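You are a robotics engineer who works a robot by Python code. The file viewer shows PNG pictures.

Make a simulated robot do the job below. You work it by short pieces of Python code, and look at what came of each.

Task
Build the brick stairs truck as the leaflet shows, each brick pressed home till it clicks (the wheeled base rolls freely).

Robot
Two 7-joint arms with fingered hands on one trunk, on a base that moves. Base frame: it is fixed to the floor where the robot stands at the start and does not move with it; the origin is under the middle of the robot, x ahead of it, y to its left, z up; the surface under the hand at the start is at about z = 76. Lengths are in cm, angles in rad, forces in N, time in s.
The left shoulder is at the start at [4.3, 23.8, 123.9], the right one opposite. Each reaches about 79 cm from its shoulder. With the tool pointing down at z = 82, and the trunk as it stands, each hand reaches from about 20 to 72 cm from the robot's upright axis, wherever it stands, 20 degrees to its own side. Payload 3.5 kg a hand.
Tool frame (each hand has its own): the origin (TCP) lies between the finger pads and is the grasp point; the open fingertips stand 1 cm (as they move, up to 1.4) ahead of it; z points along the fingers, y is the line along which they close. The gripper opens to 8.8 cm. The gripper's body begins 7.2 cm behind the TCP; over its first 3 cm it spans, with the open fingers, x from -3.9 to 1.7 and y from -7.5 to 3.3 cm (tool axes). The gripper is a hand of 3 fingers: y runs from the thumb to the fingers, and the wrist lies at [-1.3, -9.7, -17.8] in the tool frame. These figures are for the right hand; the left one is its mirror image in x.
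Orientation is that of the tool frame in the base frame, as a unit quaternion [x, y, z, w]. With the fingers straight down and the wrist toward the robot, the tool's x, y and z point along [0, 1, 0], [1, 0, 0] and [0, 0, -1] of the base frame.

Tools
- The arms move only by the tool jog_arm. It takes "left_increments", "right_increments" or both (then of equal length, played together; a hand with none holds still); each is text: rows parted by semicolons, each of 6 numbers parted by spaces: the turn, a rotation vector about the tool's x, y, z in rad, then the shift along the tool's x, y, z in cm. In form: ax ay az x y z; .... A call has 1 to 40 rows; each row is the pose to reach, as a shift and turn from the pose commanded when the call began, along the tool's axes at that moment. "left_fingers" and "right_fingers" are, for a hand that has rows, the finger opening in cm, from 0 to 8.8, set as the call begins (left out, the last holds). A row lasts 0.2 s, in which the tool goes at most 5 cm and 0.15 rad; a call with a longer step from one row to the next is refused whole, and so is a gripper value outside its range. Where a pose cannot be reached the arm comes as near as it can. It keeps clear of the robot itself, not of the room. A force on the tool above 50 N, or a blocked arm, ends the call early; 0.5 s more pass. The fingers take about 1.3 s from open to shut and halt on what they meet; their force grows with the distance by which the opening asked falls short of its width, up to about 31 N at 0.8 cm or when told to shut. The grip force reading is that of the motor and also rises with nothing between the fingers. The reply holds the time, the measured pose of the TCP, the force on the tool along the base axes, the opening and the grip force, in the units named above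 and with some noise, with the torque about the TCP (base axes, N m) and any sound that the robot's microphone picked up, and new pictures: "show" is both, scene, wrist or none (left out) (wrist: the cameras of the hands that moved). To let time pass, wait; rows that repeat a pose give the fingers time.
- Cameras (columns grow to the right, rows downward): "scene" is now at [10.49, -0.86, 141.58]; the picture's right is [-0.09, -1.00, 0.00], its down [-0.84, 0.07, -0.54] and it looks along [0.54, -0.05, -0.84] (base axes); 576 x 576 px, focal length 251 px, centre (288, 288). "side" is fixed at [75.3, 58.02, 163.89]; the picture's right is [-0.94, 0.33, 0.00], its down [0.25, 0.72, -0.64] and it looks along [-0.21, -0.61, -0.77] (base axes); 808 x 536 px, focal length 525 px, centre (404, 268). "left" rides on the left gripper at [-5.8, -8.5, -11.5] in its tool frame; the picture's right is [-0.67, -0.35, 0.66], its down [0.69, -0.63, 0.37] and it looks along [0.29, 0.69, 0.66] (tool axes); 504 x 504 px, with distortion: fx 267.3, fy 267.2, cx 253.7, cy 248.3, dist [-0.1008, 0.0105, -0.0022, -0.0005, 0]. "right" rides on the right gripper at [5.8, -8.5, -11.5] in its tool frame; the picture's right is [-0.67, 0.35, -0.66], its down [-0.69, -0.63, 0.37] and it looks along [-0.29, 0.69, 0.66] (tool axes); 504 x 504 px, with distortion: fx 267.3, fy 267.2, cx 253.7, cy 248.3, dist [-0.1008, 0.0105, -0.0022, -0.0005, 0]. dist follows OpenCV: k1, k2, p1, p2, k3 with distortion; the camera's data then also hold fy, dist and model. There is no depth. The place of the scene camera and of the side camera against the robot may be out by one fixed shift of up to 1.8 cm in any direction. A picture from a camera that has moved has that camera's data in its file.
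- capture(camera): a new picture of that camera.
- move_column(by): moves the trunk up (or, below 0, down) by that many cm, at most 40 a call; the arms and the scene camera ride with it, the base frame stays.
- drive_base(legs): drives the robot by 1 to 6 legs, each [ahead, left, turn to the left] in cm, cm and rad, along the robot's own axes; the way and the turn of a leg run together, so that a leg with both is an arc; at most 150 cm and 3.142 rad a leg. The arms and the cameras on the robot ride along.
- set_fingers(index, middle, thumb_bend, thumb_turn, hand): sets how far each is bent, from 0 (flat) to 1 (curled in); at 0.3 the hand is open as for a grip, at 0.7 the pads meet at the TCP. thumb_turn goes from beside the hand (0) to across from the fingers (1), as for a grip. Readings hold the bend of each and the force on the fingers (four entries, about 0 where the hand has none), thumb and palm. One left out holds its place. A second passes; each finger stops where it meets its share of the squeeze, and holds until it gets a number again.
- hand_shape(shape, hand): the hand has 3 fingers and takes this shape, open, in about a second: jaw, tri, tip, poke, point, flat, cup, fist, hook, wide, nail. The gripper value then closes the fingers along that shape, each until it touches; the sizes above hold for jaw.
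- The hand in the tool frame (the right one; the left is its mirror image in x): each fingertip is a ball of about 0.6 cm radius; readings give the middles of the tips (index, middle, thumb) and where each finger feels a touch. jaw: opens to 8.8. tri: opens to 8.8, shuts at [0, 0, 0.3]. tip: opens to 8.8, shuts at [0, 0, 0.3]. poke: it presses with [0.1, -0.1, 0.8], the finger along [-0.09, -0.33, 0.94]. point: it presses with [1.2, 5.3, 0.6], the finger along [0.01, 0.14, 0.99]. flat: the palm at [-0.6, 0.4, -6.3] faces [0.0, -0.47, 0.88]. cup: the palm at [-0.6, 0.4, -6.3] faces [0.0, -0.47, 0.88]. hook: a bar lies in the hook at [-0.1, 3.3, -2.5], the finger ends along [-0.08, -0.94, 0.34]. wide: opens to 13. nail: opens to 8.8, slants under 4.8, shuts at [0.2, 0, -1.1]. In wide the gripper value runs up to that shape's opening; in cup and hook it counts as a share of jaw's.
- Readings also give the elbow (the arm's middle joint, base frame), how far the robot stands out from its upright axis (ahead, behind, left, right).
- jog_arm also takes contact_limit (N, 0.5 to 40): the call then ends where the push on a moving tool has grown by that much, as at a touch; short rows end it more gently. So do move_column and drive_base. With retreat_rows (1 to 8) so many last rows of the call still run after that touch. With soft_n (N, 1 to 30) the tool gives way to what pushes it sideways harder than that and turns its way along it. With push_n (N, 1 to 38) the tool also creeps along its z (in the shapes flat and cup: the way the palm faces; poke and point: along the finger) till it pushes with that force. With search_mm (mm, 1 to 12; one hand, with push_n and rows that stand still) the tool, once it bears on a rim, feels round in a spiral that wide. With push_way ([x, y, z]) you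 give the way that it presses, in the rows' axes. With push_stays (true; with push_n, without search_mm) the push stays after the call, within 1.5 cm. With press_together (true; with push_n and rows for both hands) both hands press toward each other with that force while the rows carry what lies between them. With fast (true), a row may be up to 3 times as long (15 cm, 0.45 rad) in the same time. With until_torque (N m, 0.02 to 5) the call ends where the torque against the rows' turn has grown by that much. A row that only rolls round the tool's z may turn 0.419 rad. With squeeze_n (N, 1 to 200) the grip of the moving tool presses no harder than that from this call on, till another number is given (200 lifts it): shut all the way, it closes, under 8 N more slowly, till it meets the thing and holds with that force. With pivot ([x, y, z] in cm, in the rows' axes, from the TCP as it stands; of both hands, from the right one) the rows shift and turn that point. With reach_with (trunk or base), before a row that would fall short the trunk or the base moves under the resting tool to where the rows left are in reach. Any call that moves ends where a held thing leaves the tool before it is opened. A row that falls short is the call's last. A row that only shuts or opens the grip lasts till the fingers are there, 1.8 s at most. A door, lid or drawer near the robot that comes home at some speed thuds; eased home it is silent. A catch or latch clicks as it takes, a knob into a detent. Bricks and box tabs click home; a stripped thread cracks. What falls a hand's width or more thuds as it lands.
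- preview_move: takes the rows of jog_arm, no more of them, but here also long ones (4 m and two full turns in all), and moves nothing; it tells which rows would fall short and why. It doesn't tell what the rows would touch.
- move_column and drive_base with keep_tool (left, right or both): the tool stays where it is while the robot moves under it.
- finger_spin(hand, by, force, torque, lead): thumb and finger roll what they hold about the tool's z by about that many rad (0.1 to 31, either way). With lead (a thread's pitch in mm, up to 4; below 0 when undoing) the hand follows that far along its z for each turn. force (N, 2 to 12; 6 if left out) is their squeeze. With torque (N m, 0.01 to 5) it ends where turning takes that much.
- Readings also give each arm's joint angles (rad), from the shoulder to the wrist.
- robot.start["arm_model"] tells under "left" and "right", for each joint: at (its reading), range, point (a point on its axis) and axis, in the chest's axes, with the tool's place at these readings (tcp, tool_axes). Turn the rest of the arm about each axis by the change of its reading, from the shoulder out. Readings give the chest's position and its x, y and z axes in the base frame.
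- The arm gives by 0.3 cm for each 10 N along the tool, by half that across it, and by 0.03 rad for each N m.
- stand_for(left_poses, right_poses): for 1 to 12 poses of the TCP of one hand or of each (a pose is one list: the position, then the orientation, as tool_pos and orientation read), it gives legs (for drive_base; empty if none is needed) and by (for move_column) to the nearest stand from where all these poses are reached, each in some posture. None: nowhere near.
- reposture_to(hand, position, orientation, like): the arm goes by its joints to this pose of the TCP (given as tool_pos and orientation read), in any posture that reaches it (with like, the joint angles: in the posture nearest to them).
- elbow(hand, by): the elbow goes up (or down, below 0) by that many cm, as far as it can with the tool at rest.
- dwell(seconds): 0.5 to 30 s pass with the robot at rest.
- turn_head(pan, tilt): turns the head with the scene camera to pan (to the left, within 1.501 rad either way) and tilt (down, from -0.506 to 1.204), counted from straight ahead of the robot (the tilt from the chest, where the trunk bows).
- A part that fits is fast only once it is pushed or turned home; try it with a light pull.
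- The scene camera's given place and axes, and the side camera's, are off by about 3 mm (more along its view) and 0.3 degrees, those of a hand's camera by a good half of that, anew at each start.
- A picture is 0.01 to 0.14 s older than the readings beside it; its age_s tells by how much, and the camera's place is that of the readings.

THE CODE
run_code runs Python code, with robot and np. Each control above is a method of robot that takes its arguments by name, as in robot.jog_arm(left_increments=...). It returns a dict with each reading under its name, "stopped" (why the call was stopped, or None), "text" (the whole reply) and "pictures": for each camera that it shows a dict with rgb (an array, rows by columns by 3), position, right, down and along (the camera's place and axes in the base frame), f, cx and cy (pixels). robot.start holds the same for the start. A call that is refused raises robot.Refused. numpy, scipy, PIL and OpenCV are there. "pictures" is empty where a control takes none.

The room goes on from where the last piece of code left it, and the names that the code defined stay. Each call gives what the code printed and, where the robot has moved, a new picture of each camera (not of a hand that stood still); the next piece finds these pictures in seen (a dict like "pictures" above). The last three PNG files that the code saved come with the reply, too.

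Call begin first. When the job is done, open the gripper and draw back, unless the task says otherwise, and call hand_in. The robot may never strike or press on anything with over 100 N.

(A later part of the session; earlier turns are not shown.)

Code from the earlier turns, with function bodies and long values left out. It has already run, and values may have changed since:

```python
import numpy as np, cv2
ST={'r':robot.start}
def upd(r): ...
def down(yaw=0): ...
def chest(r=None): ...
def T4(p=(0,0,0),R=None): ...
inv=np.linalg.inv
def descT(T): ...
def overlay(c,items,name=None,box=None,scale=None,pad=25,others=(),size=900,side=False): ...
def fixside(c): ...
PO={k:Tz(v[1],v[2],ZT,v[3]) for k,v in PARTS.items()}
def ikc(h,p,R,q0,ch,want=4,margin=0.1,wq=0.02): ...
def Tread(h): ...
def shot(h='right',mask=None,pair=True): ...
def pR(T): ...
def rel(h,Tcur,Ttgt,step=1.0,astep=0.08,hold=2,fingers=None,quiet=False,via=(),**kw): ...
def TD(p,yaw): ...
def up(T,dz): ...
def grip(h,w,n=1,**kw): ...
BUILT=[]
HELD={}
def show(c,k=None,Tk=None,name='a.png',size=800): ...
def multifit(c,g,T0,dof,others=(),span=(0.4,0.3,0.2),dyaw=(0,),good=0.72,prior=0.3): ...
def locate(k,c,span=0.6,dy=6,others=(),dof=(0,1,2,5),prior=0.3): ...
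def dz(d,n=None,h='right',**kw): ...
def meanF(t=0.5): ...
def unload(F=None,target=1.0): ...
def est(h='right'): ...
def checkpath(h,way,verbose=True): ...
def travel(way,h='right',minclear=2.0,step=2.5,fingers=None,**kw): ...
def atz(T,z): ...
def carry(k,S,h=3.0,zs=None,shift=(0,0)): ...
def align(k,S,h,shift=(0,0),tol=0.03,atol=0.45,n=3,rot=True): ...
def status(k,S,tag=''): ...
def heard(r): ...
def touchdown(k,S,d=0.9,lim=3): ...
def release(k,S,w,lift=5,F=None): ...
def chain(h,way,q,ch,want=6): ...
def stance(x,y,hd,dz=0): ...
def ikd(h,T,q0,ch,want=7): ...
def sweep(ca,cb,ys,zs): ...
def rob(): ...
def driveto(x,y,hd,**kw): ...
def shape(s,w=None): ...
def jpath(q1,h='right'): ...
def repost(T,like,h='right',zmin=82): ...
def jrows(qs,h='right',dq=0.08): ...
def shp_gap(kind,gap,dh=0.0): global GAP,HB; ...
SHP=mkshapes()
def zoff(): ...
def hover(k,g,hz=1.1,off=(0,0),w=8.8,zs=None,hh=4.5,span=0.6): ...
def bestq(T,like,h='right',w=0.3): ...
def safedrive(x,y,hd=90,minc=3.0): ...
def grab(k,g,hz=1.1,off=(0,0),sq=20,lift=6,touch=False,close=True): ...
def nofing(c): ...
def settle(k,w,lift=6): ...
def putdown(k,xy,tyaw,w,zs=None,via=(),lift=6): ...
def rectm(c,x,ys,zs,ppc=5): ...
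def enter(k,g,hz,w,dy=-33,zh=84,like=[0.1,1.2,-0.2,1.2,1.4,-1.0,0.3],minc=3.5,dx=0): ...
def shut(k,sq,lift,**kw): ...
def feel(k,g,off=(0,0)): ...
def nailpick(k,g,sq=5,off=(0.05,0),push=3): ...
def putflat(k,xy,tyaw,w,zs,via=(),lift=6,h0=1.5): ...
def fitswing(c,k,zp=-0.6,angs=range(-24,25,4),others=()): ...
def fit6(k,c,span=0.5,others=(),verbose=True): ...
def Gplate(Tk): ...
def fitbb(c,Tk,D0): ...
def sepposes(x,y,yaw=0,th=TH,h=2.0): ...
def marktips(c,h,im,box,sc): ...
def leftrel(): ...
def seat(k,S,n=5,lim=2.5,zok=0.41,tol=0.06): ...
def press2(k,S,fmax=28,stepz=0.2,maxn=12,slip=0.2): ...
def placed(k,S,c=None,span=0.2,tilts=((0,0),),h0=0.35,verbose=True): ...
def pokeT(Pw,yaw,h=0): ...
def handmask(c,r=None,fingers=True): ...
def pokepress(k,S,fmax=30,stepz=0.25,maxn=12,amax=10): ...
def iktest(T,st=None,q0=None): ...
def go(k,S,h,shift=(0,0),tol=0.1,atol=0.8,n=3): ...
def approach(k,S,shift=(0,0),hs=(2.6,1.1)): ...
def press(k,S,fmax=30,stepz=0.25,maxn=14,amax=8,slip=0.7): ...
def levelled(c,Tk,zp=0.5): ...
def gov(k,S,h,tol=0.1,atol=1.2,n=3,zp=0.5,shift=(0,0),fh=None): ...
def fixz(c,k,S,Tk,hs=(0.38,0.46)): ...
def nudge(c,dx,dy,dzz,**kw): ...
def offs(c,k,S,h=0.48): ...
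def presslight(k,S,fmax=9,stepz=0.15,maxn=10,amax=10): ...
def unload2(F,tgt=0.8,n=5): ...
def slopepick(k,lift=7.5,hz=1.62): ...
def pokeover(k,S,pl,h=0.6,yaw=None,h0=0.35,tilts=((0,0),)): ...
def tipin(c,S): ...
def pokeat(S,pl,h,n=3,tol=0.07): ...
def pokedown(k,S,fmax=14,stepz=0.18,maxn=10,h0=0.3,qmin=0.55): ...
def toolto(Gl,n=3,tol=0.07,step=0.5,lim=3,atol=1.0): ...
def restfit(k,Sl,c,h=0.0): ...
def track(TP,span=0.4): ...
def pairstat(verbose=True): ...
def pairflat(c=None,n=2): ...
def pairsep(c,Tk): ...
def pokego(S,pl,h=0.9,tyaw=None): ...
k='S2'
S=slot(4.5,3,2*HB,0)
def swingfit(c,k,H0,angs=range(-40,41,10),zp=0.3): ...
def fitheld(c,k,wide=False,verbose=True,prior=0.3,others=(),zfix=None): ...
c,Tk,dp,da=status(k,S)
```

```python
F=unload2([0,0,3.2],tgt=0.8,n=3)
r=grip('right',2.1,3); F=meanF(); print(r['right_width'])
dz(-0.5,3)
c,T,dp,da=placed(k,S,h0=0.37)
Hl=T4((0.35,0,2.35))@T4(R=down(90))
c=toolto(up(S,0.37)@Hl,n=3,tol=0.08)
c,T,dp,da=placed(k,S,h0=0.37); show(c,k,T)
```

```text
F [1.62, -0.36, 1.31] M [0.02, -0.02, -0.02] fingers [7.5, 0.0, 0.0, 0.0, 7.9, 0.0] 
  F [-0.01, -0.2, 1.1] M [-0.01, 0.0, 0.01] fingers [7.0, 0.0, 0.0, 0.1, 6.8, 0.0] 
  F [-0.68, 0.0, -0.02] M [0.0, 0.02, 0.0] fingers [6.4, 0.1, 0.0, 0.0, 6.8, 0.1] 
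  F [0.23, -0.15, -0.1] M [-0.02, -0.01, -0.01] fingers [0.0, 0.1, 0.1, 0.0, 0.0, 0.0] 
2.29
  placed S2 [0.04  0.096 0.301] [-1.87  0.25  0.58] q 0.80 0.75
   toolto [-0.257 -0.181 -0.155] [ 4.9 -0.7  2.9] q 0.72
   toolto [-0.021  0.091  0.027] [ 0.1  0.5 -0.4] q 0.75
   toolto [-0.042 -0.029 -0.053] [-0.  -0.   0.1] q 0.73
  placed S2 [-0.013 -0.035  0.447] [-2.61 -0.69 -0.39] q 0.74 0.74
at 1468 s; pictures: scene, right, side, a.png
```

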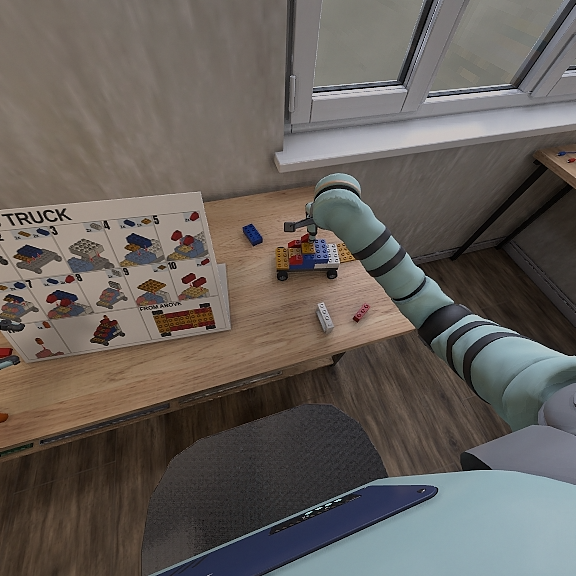

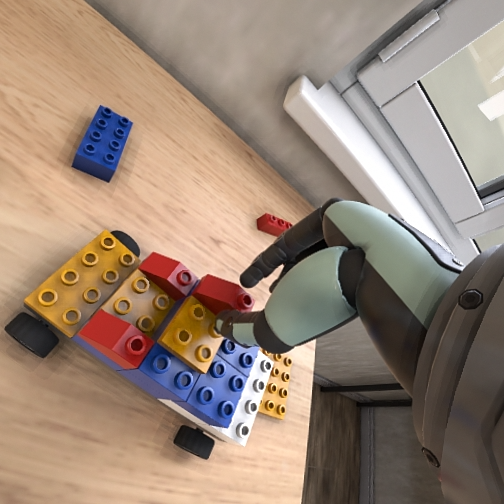

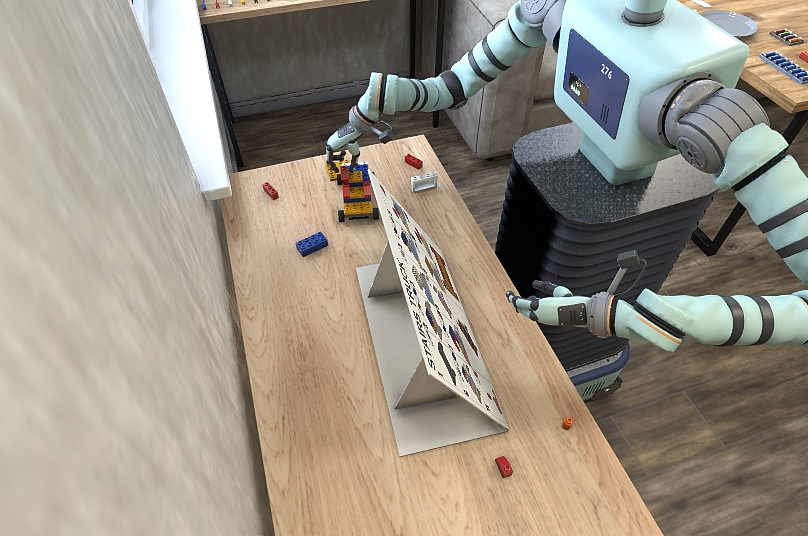

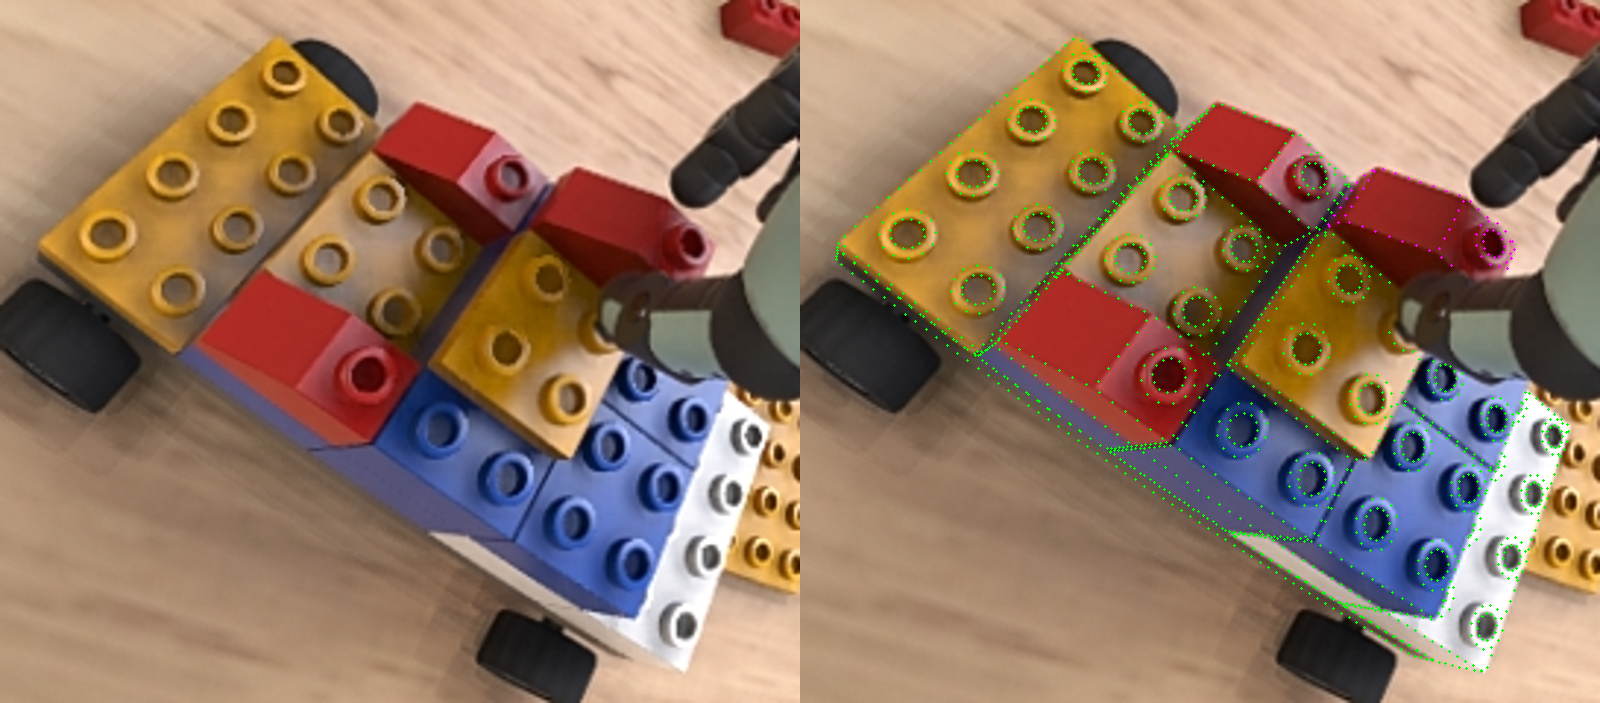

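```python
def pinchpress(k,S,sq=9,fmax=14,stepz=0.15,maxn=10,h0=0.37):
    r=grip('right',0,6,squeeze_n=sq); ok=heard(r); F=meanF(); print(ST['r']['right_width'],ST['r'].get('right_touch'))
    c,T,dp,da=placed(k,S,h0=h0)
    for i in range(maxn):
        r=dz(stepz,2); ok|=heard(r); F=meanF(); ok|=heard(ST['r'])
        c,T,dp,da=placed(k,S,h0=max(0.05,min(h0,dp[2]-0.1)) if not ok else 0.02); print('      ',ST['r']['right_width'],ST['r'].get('right_touch'))
        if ok or F[2]>fmax or np.abs(da).max()>9: break
    return ok,F,c,T
ok,F,c,T=pinchpress(k,S); print(ok); show(c,k,T)
```

```text
F [0.53, -0.46, -0.17] M [-0.01, -0.01, -0.02] fingers [8.0, 0.0, 0.0, 0.0, 7.7, 0.0] 
1.36 [[0.09, 0.86, 0.27], None, [0.12, -0.81, 0.2]]
  placed S2 [0.012 0.067 0.409] [-0.33 -1.45  1.86] q 0.79 0.75
  F [0.55, -0.05, 1.56] M [0.02, -0.02, 0.0] fingers [8.2, 0.1, 0.1, 0.0, 7.6, 0.0] 
  placed S2 [-0.006  0.003  0.397] [-0.22  0.85  0.61] q 0.75 0.75
       1.36 [[0.07, 0.79, 0.26], None, [0.08, -0.82, 0.19]]
  F [0.65, 0.01, 3.48] M [0.03, -0.01, 0.0] fingers [8.6, 0.0, 0.0, 0.0, 8.1, 0.0] 
  placed S2 [0.009 0.055 0.292] [0.76 1.45 0.77] q 0.73 0.74
       1.32 [[0.05, 0.82, 0.27], None, [0.14, -0.73, 0.17]]
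  F [-0.04, -0.26, 3.2] M [0.03, -0.01, -0.01] fingers [8.5, 0.0, 0.1, 0.0, 8.4, 0.1] 
  placed S2 [-0.289 -0.726  1.142] [-1.43 -3.17 -6.75] q 0.61 0.76
       1.33 [[0.12, 0.86, 0.36], None, [0.09, -0.83, 0.2]]
  F [1.26, 0.03, 4.6] M [0.01, -0.06, 0.01] fingers [8.9, 0.0, 0.0, 0.0, 8.2, 0.0] 
  placed S2 [0.009 0.057 0.19 ] [1.71 6.05 0.49] q 0.79 0.75
       1.33 [[0.08, 0.84, 0.3], None, [0.06, -0.8, 0.28]]
  F [-0.64, 0.24, 6.59] M [-0.01, 0.0, 0.0] fingers [8.0, 0.1, 0.0, 0.1, 9.1, 0.1] 
  placed S2 [0.01  0.052 0.089] [1.   1.51 0.25] q 0.74 0.75
       1.32 [[0.08, 0.84, 0.38], None, [0.1, -0.85, 0.25]]
  F [-1.41, 0.78, 10.62] M [0.03, 0.03, 0.03] fingers [8.0, 0.0, 0.0, 0.1, 12.9, 0.1] 
  placed S2 [0.01  0.066 0.056] [0.82 1.9  0.62] q 0.72 0.74
       1.32 [[0.08, 0.76, 0.35], None, [0.13, -1.0, 0.46]]
  F [-2.4, 0.37, 12.45] M [0.06, 0.11, 0.04] fingers [8.0, 0.2, 0.1, 0.1, 15.3, 0.0] 
  placed S2 [-0.102  0.028  0.033] [-1.06  5.67  3.14] q 0.73 0.76
       1.32 [[0.06, 0.81, 0.35], None, [0.16, -1.05, 0.44]]
  F [-1.84, -0.19, 13.96] M [0.07, 0.11, 0.03] fingers [8.2, 0.1, 0.0, 0.0, 17.5, 0.0] 
  placed S2 [-0.004  0.026  0.089] [0.83 1.05 0.68] q 0.81 0.76
       1.32 [[0.23, 0.73, 0.27], None, [0.11, -1.11, 0.61]]
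  F [-1.65, 0.98, 17.05] M [0.04, 0.16, -0.01] fingers [9.3, 0.0, 0.0, 0.0, 20.5, 0.1] 
  placed S2 [0.015 0.071 0.028] [1.24 1.21 0.81] q 0.79 0.75
       1.49 [[0.01, 0.79, 0.29], None, [0.11, -1.1, 0.55]]
False
at 1483 s; pictures: scene, right, side, a.png
```

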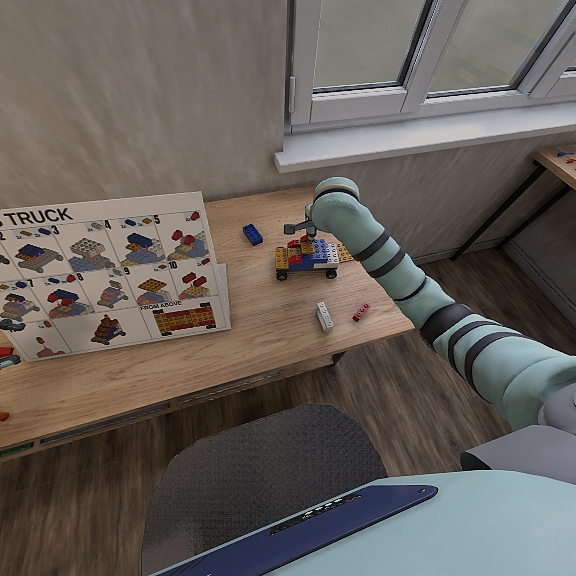

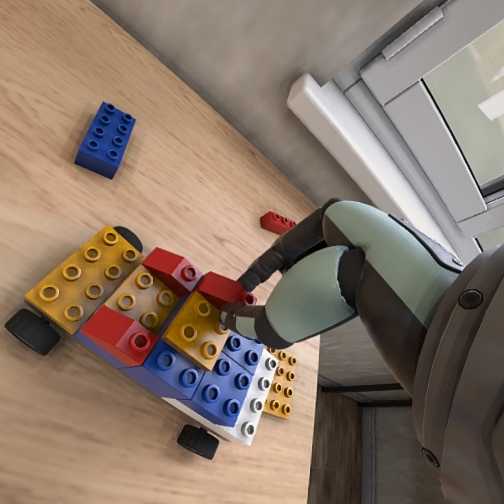

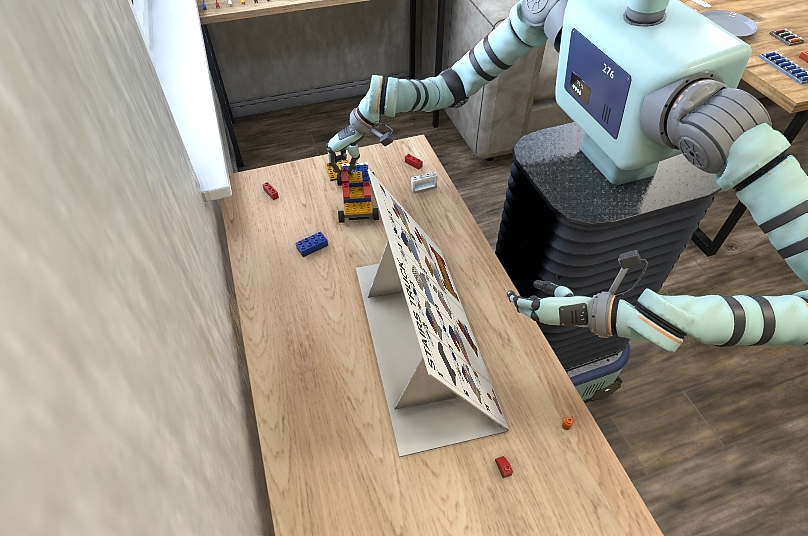

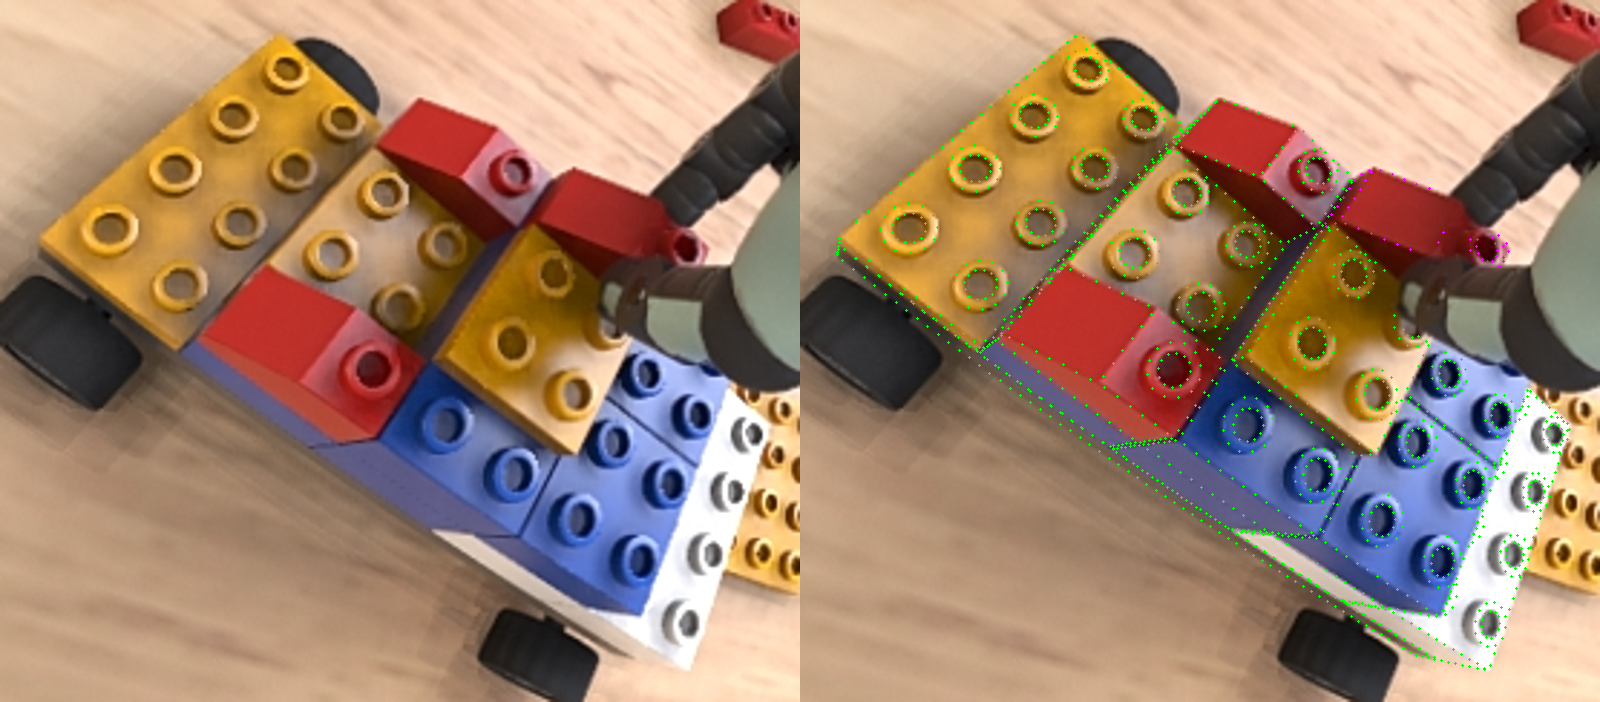

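```python
F=unload2(F,tgt=0.8,n=5); heard(ST['r'])
r=grip('right',2.1,3); heard(r); F=meanF(); print(r['right_width'])
dz(-0.4,3)
c,T,dp,da=placed(k,S,h0=0.05)
Hl=T4((0.18,0.05,2.6))@T4(R=down(90))
c=toolto(up(S,0.03)@Hl,n=3,tol=0.07)
c,T,dp,da=placed(k,S,h0=0.05); show(c,k,T)
```

```text
F [0.03, -0.12, 4.63] M [0.02, 0.03, -0.01] fingers [8.6, 0.0, 0.0, 0.0, 9.9, 0.0] 
  F [1.05, -0.41, 3.1] M [-0.01, 0.0, -0.03] fingers [8.9, 0.0, 0.1, 0.0, 8.4, 0.0] 
  F [0.36, 0.4, 1.29] M [0.02, 0.03, 0.03] fingers [7.4, 0.0, 0.0, 0.1, 7.6, 0.1] 
  F [0.26, -0.28, 0.97] M [-0.01, 0.0, 0.03] fingers [7.7, 0.1, 0.0, 0.1, 7.4, 0.0] 
  F [-0.57, 0.56, -0.16] M [0.0, 0.02, 0.0] fingers [6.9, 0.0, 0.0, 0.0, 7.5, 0.0] 
  F [0.2, 0.12, 0.16] M [0.02, -0.01, 0.01] fingers [0.0, 0.1, 0.0, 0.0, 0.0, 0.0] 
2.17
  placed S2 [-0.025 -0.03   0.108] [-0.82  0.65  0.09] q 0.72 0.75
   toolto [ 0.15   0.103 -0.11 ] [ 0.  -0.1  0.3] q 0.73
   toolto [ 0.007  0.036 -0.041] [ 0.  -0.1  0.3] q 0.73
  placed S2 [0.    0.012 0.062] [-0.72  0.67  0.23] q 0.75 0.74
at 1493 s; pictures: scene, right, side, a.png
```

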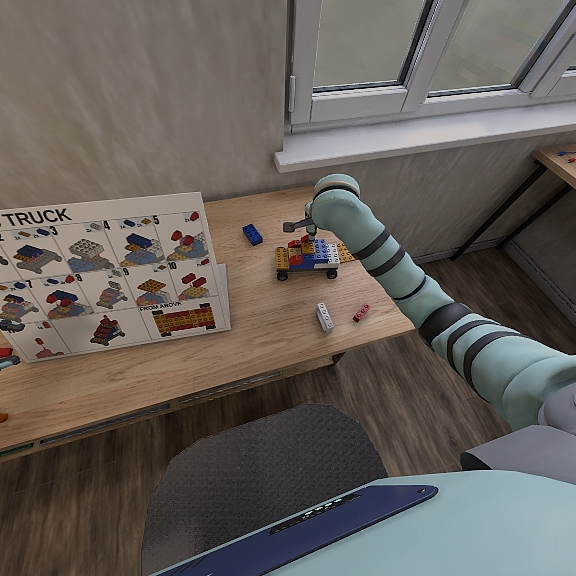

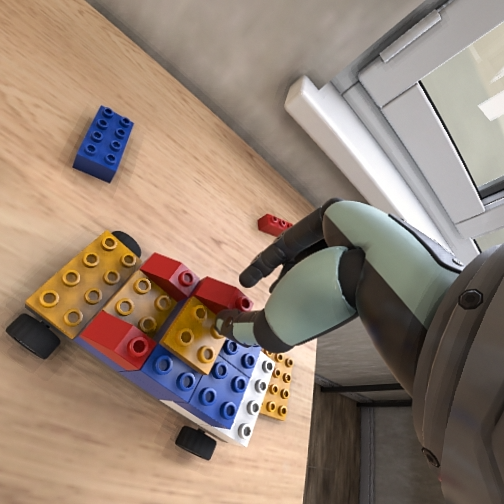

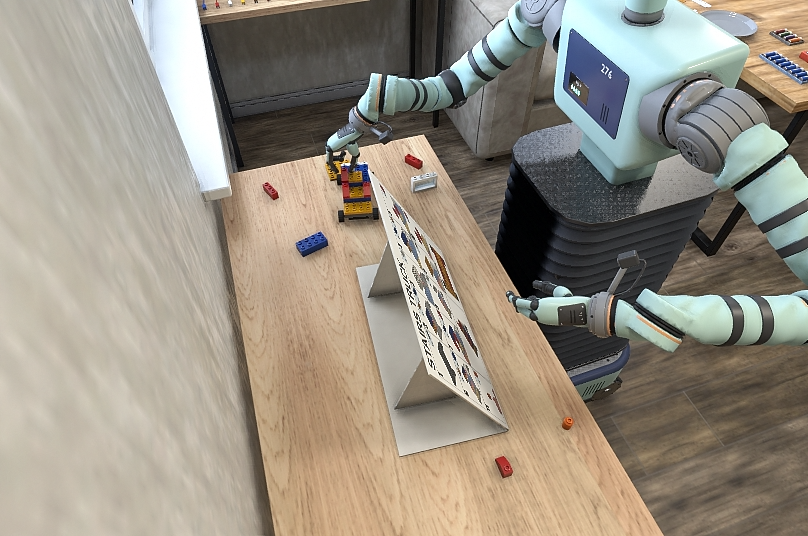

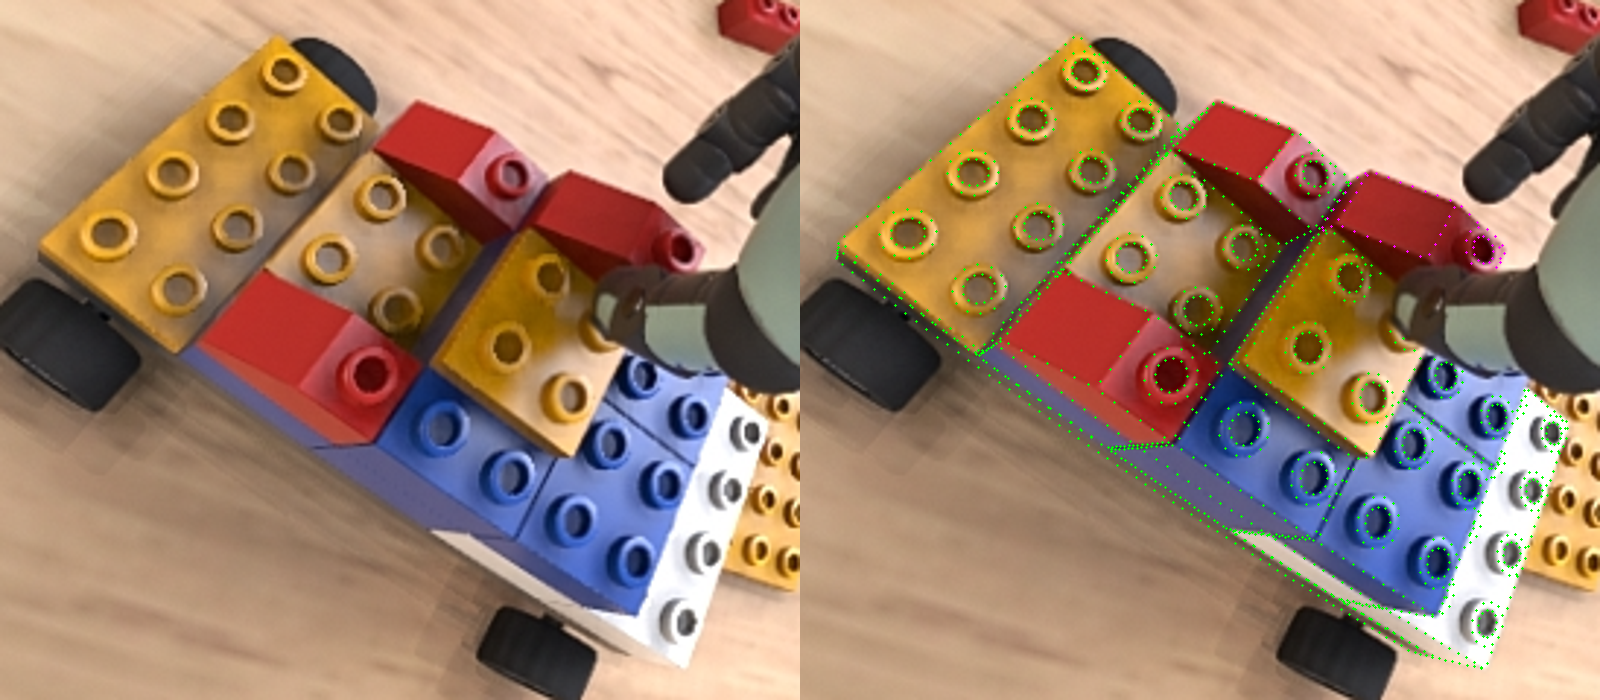

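```python
ok,F,c,T=pinchpress(k,S,sq=9,fmax=15,stepz=0.17,maxn=8,h0=0.05); print(ok); show(c,k,T)
```

```text
>> ['heard: click']
  F [0.74, 0.07, 5.63] M [0.03, -0.01, 0.03] fingers [9.8, 0.1, 0.0, 0.0, 7.0, 0.0] 
0.69 [[0.02, 0.61, 0.77], None, [-0.17, -0.76, 0.72]]
  placed S2 [-0.138 -0.149  0.167] [-2.03  4.33  1.27] q 0.77 0.74
  F [1.67, -0.37, 10.16] M [0.0, -0.01, 0.02] fingers [12.4, 0.1, 0.1, 0.0, 7.7, 0.1] 
  placed S2 [-0.155 -0.178  0.209] [-2.32  4.67  1.45] q 0.83 0.74
       0.7 [[-0.07, 0.62, 0.83], None, [-0.19, -0.82, 0.7]]
True
at 1498 s; pictures: scene, right, side, a.png
```

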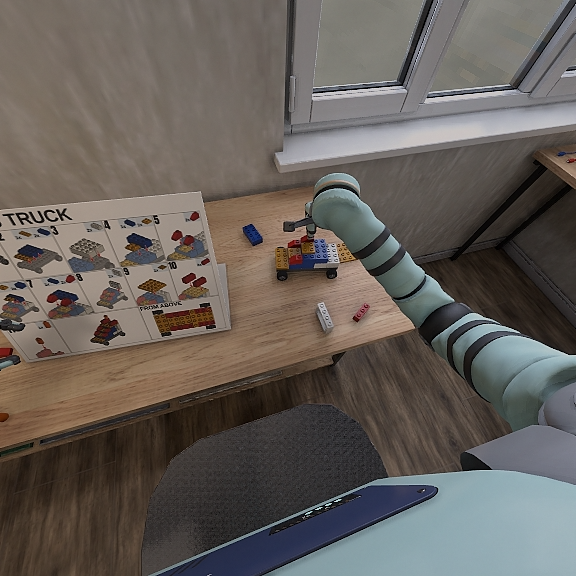

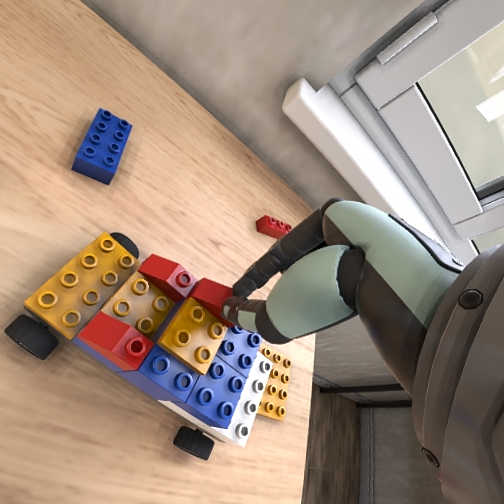

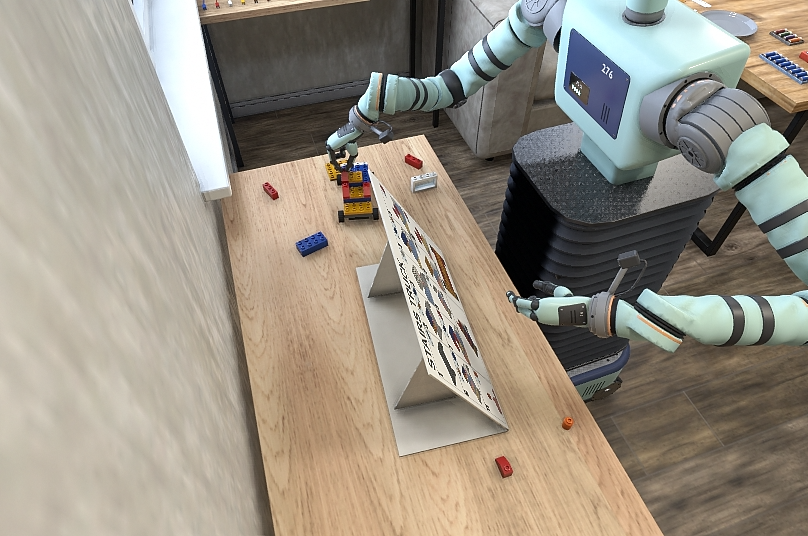

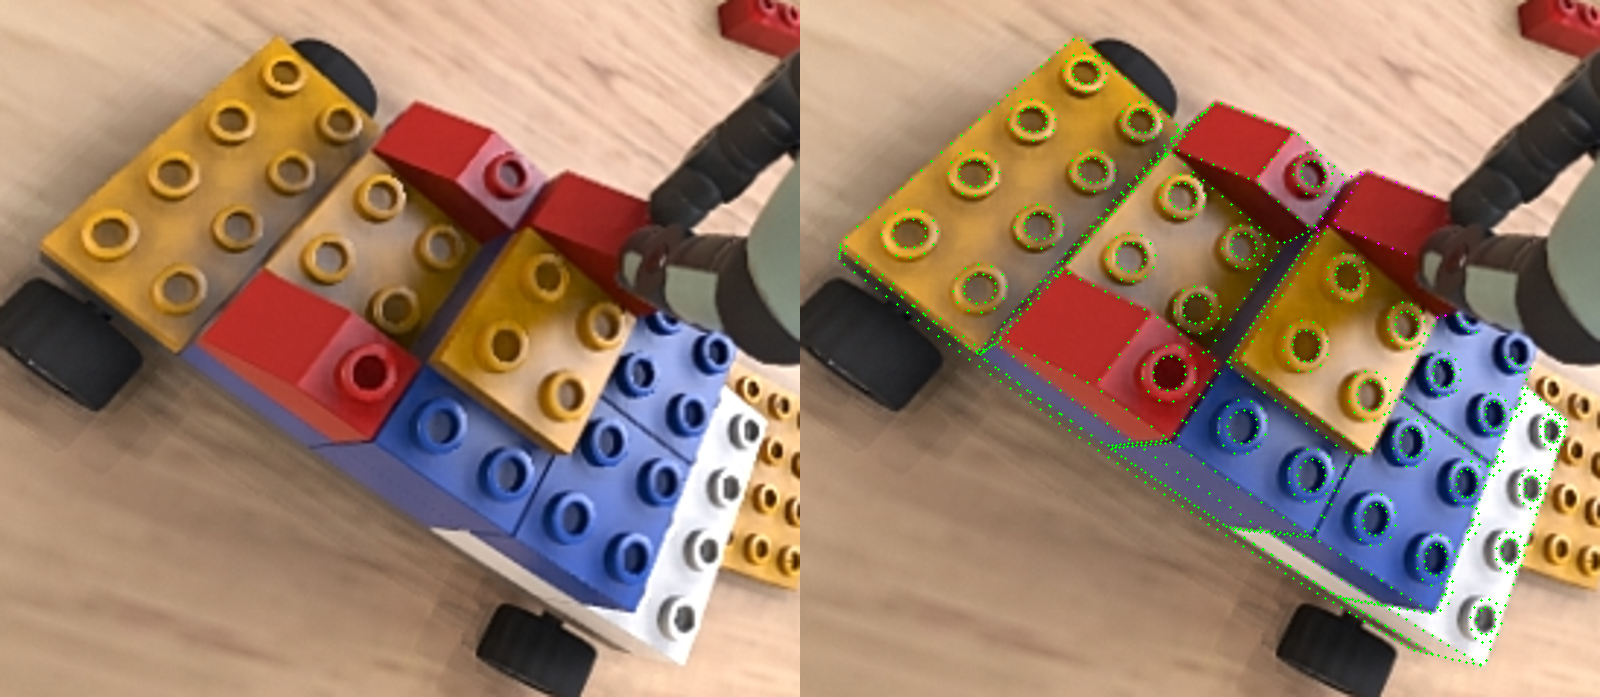

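```python
F=unload2(F,tgt=2.0,n=2)
r=grip('right',2.2,3); heard(r); F=meanF()
dz(-1,3); dz(-4,4)
c,T,dp,da=placed(k,S,h0=0.0)
BUILT.append((k,S)); PO[k]=PO['base']@S; HELD.pop(k,None)
show(c)
print(descT(est('left')), ST['r']['left_joint angles'], ST['r']['left_width'])
```

```text
F [1.4, -0.12, 1.91] M [0.01, -0.05, -0.02] fingers [8.7, 0.1, 0.0, 0.1, 5.2, 0.1] 
  F [-0.62, -0.11, -0.05] M [0.03, 0.01, -0.02] fingers [0.0, 0.1, 0.1, 0.0, 0.1, 0.1] 
  placed S2 [-0.06  -0.057  0.116] [-0.14  1.28  0.84] q 0.89 0.76
p=[41.166 15.817 96.028] yaw=93.81 pitch=61.65 roll=178.99 [-0.38, 1.126, 0.307, 2.183, 2.135, -0.705, 0.548] 3.51
# shot (h='right', mask=None, pair=True) ('robot', 'capture', 'dict', 'Tcam', 'PAIRS', 'append', 'inv', 'Tread', 'withT', 'MOUNT', 'TCT', 'ST', 'items')
# checkpath (h, way, verbose=True) ('pose', 'np', 'array', 'ST', 'chest', 'pR', 'inv', 'as_rotvec', 'int', 'max', 'linalg', 'norm', 'range', 'ik', 'Rot', 'from_rotvec', 'clearance', 'min', 'print', 'tuple', 'round')
# ik (h, p, R, q0=None, ch=None, w=0.02, margin=0.06) ('np', 'array', 'AM', 'ST', 'clip', 'float', 'as_matrix', 'chest', 'least_squares', 'x', 'linalg', 'norm', 'fun')
# ikc (h, p, R, q0, ch, want=4, margin=0.1, wq=0.02) ('np', 'array', 'AM', 'clip', 'float', 'as_matrix', 'least_squares', 'clearance', 'x', 'linalg', 'norm', 'fun', 'min')
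# clearance (h, q, ch=None, p=None, R=None) ('spheres', 'd_leaf', 'XWALL', 'np', 'where', 'ZT')
# nofing (c) ('prep', 'prep2', 'dict', 'handmask')
# withmask (c) ('handmask',)
at 1503 s; pictures: scene, right, side, a.png
```

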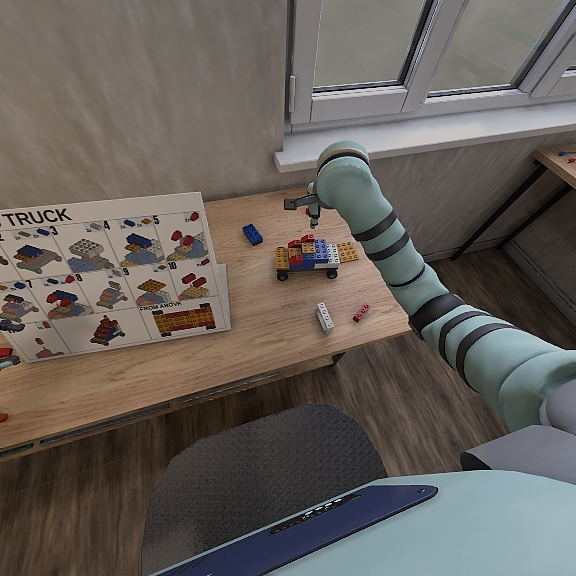

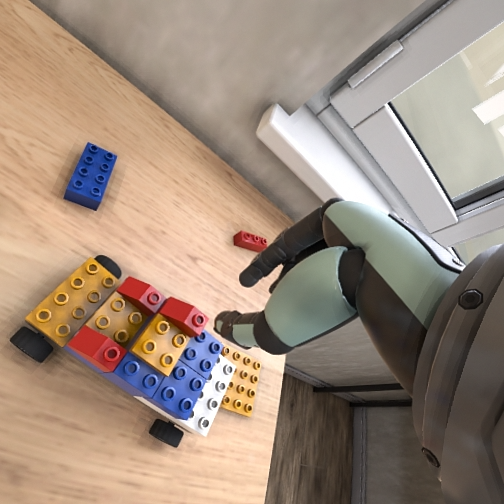

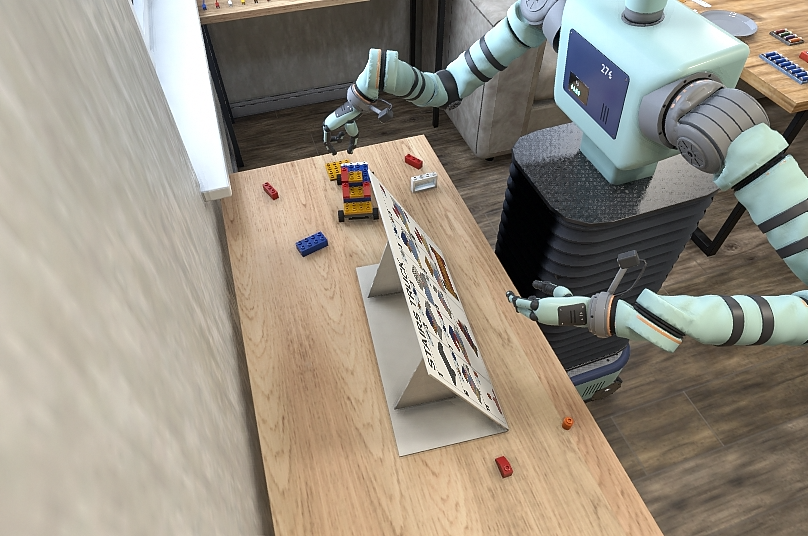

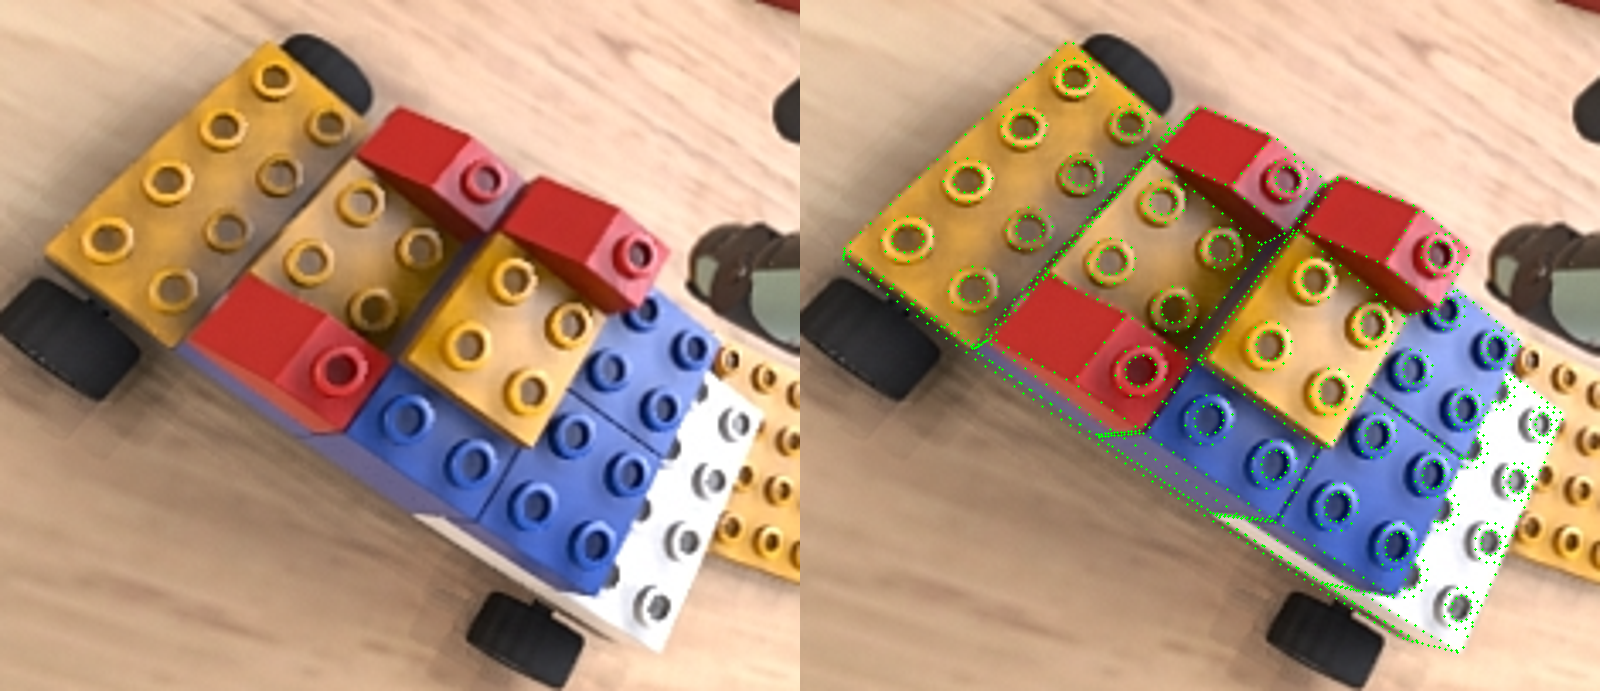

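```python
for kk in ['S4','O']: print(kk,descT(PO[kk]))
cs=fixside(seen['side']); overlay(cs,[(SHP['slope'],PO['S4']),(SHP['round'],PO['O'])],'a.png',pad=25,size=600)
q0=ST['r']['left_joint angles']
for T in [TD((40,36,90),0),TD((51.5,34.5,83),-2.4),TD((51.5,34.5,77.2),-2.4),TD((38,31.6,77.2),-30),TD((37,10,84),-60),TD((37,-4,77.2),-90),TD((42,-20,77.2),-90)]:
    q,e,a,b=ikc('left',*pR(T),q0,chest()); print(T[:3,3],q.round(2),'e %.2f leaf %.1f wall %.1f'%(e,a,b)); q0=q
way=[TD((40,36,92),0),TD((51.5,35.5,88),-2.4),TD((51.5,34.5,82.5),-2.4)]
checkpath('left',way)
print(SHP['round'].v.max(0),SHP['round'].cyl,SHP['round'].studs)
```

```text
S4 p=[51.494 34.485 75.9  ] yaw=87.56 pitch=0.00 roll=0.00
O p=[37.983 31.641 75.9  ] yaw=27.07 pitch=0.00 roll=0.00
[40. 36. 90.] [-0.53  1.29  0.51  2.03  1.51 -1.04  0.5 ] e 0.00 leaf 11.6 wall 44.0
[51.5 34.5 83. ] [ 0.18  1.33 -0.25  1.66  1.39 -0.88  0.47] e 0.01 leaf 3.6 wall 32.5
[51.5 34.5 77.2] [ 0.2   1.2  -0.31  1.55  1.29 -0.8   0.38] e 0.02 leaf 3.2 wall 32.5
[38.  31.6 77.2] [-0.32  1.47 -0.18  1.84  1.88 -0.47 -0.53] e 0.00 leaf 5.3 wall 46.4
[37. 10. 84.] [ 0.09  1.24 -0.31  2.32  1.53 -1.08  0.02] e 0.00 leaf 8.5 wall 48.8
[37.  -4.  77.2] [ 0.49  0.81 -0.79  2.07  1.52 -1.3  -0.24] e 0.00 leaf 5.5 wall 45.4
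[ 42.  -20.   77.2] [ 0.8   0.36 -0.96  1.68  1.37 -1.32 -0.06] e 0.06 leaf 1.9 wall 40.5
path: leaflet 3.6 wall 32.5 table 15.0 ikerr 0.00 q [ 0.17  1.29 -0.22  1.65  1.37 -0.9   0.45]
[0.757 0.757 1.9  ] 0.757 [[0.  0.  1.9]]
at 1503 s; pictures: a.png
```

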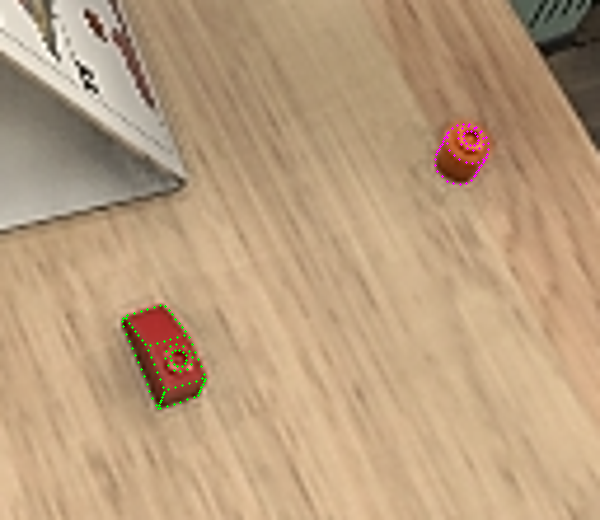

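```python
r=upd(robot.hand_shape(shape='tri',hand='left')); r=grip('left',4.0,3)
r=travel(way,h='left',contact_limit=None) if False else travel(way,h='left')
cl=shot('left'); k='S4'
T,q=multifit(cl,SHP['slope'],PO[k],(0,1,5),span=(0.8,0.8,0),dyaw=(-5,0,5)); print(descT(T),q)
overlay(cl,[(SHP['slope'],T)],'a.png',pad=40,size=600,side=True)
print(descT(cl['tool']), descT(Tread('left')))
```

```text
path: leaflet 3.6 wall 32.5 table 15.0 ikerr 0.00 q [ 0.18  1.32 -0.26  1.66  1.38 -0.86  0.46]
travel -> [51.46, 34.51, 82.36] F [-0.3, -0.4, -0.2] q [ 0.18  1.34 -0.27  1.66  1.38 -0.85  0.48] clear [3.6, 15.0, 32.5, 15.0] 
p=[51.52  34.899 75.9  ] yaw=88.63 pitch=0.00 roll=0.00 0.6728629051884518
p=[51.574 34.302 82.43 ] yaw=87.86 pitch=0.04 roll=-179.83 p=[51.46 34.51 82.36] yaw=87.89 pitch=0.01 roll=-179.68
at 1511 s; pictures: scene, left, side, a.png
```

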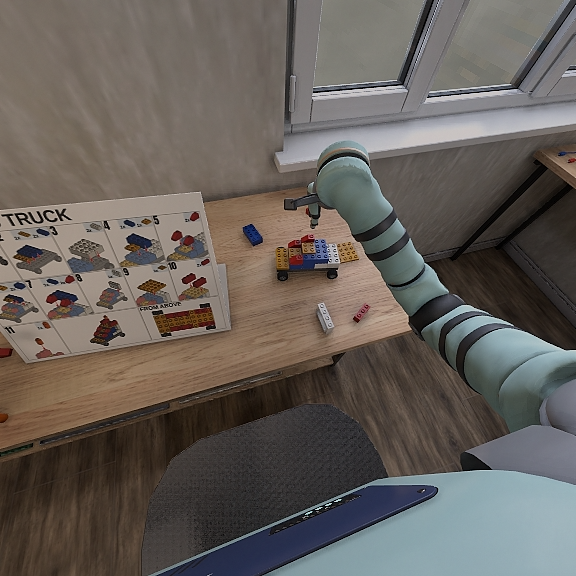

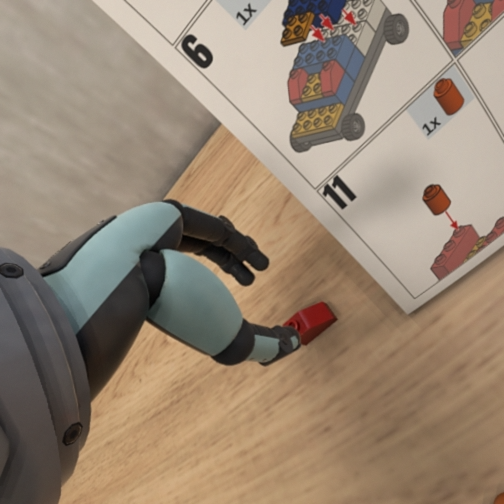

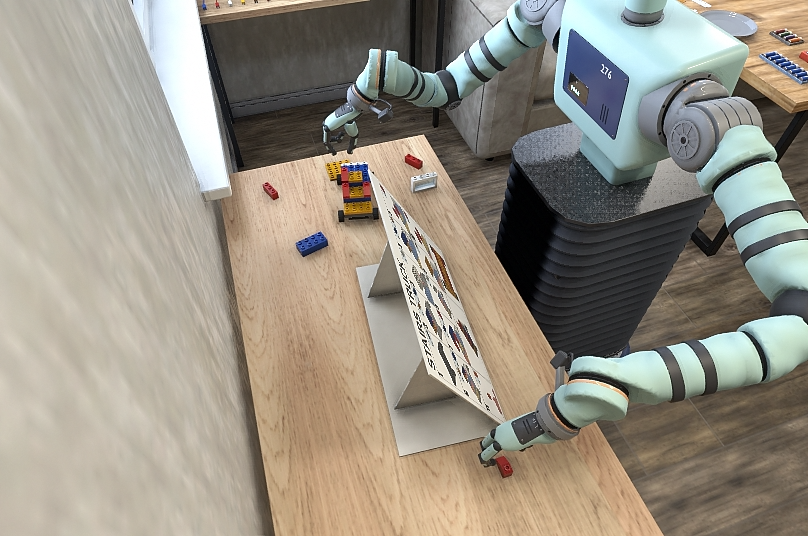

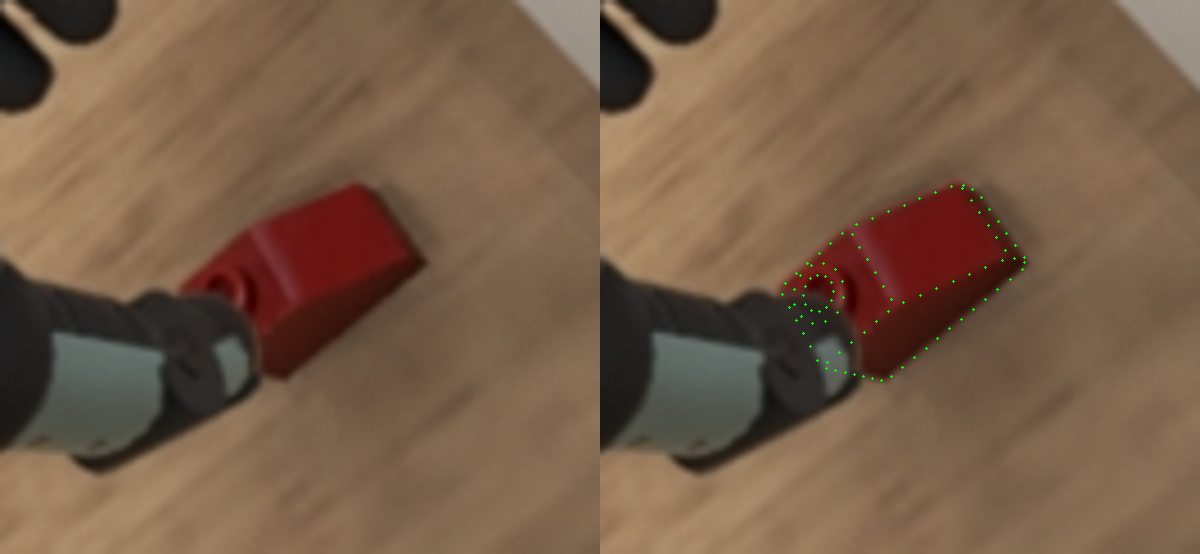

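```python
PO[k]=T
def lgoto(cl,G,**kw): return rel('left',cl['tool'],G,step=0.8,quiet=True,**kw)
G=PO[k]@T4((0.25,0,1.4))@T4(R=down(-90)); print(descT(G))
r=lgoto(cl,up(G,2.3),contact_limit=3); print(r['stopped'])
cl=shot('left'); T,q=multifit(cl,SHP['slope'],PO[k],(0,1,5),span=(0.5,0.5,0),dyaw=(-3,0,3)); print(descT(T),q, descT(cl['tool'])); 
if q>0.6: PO[k]=T
G=PO[k]@T4((0.25,0,1.4))@T4(R=down(-90))
r=lgoto(cl,G,contact_limit=3); print(r['stopped'],r['left_tool_pos'])
cl=shot('left'); overlay(cl,[(SHP['slope'],PO[k])],'a.png',pad=50,size=600,side=True); print(inv(cl['tool'])@PO[k])
```

```text
p=[51.526 35.149 77.3  ] yaw=88.63 pitch=0.00 roll=180.00
None
p=[51.455 35.032 75.9  ] yaw=88.67 pitch=0.00 roll=0.00 0.7273607242223503 p=[51.439 35.291 79.571] yaw=88.32 pitch=0.05 roll=-179.77
None [51.46, 35.25, 77.38]
[[ 1.     0.003  0.003 -0.248]
 [ 0.003 -1.     0.004  0.058]
 [ 0.003 -0.004 -1.     1.482]
 [ 0.     0.     0.     1.   ]]
at 1514 s; pictures: scene, left, side, a.png
```

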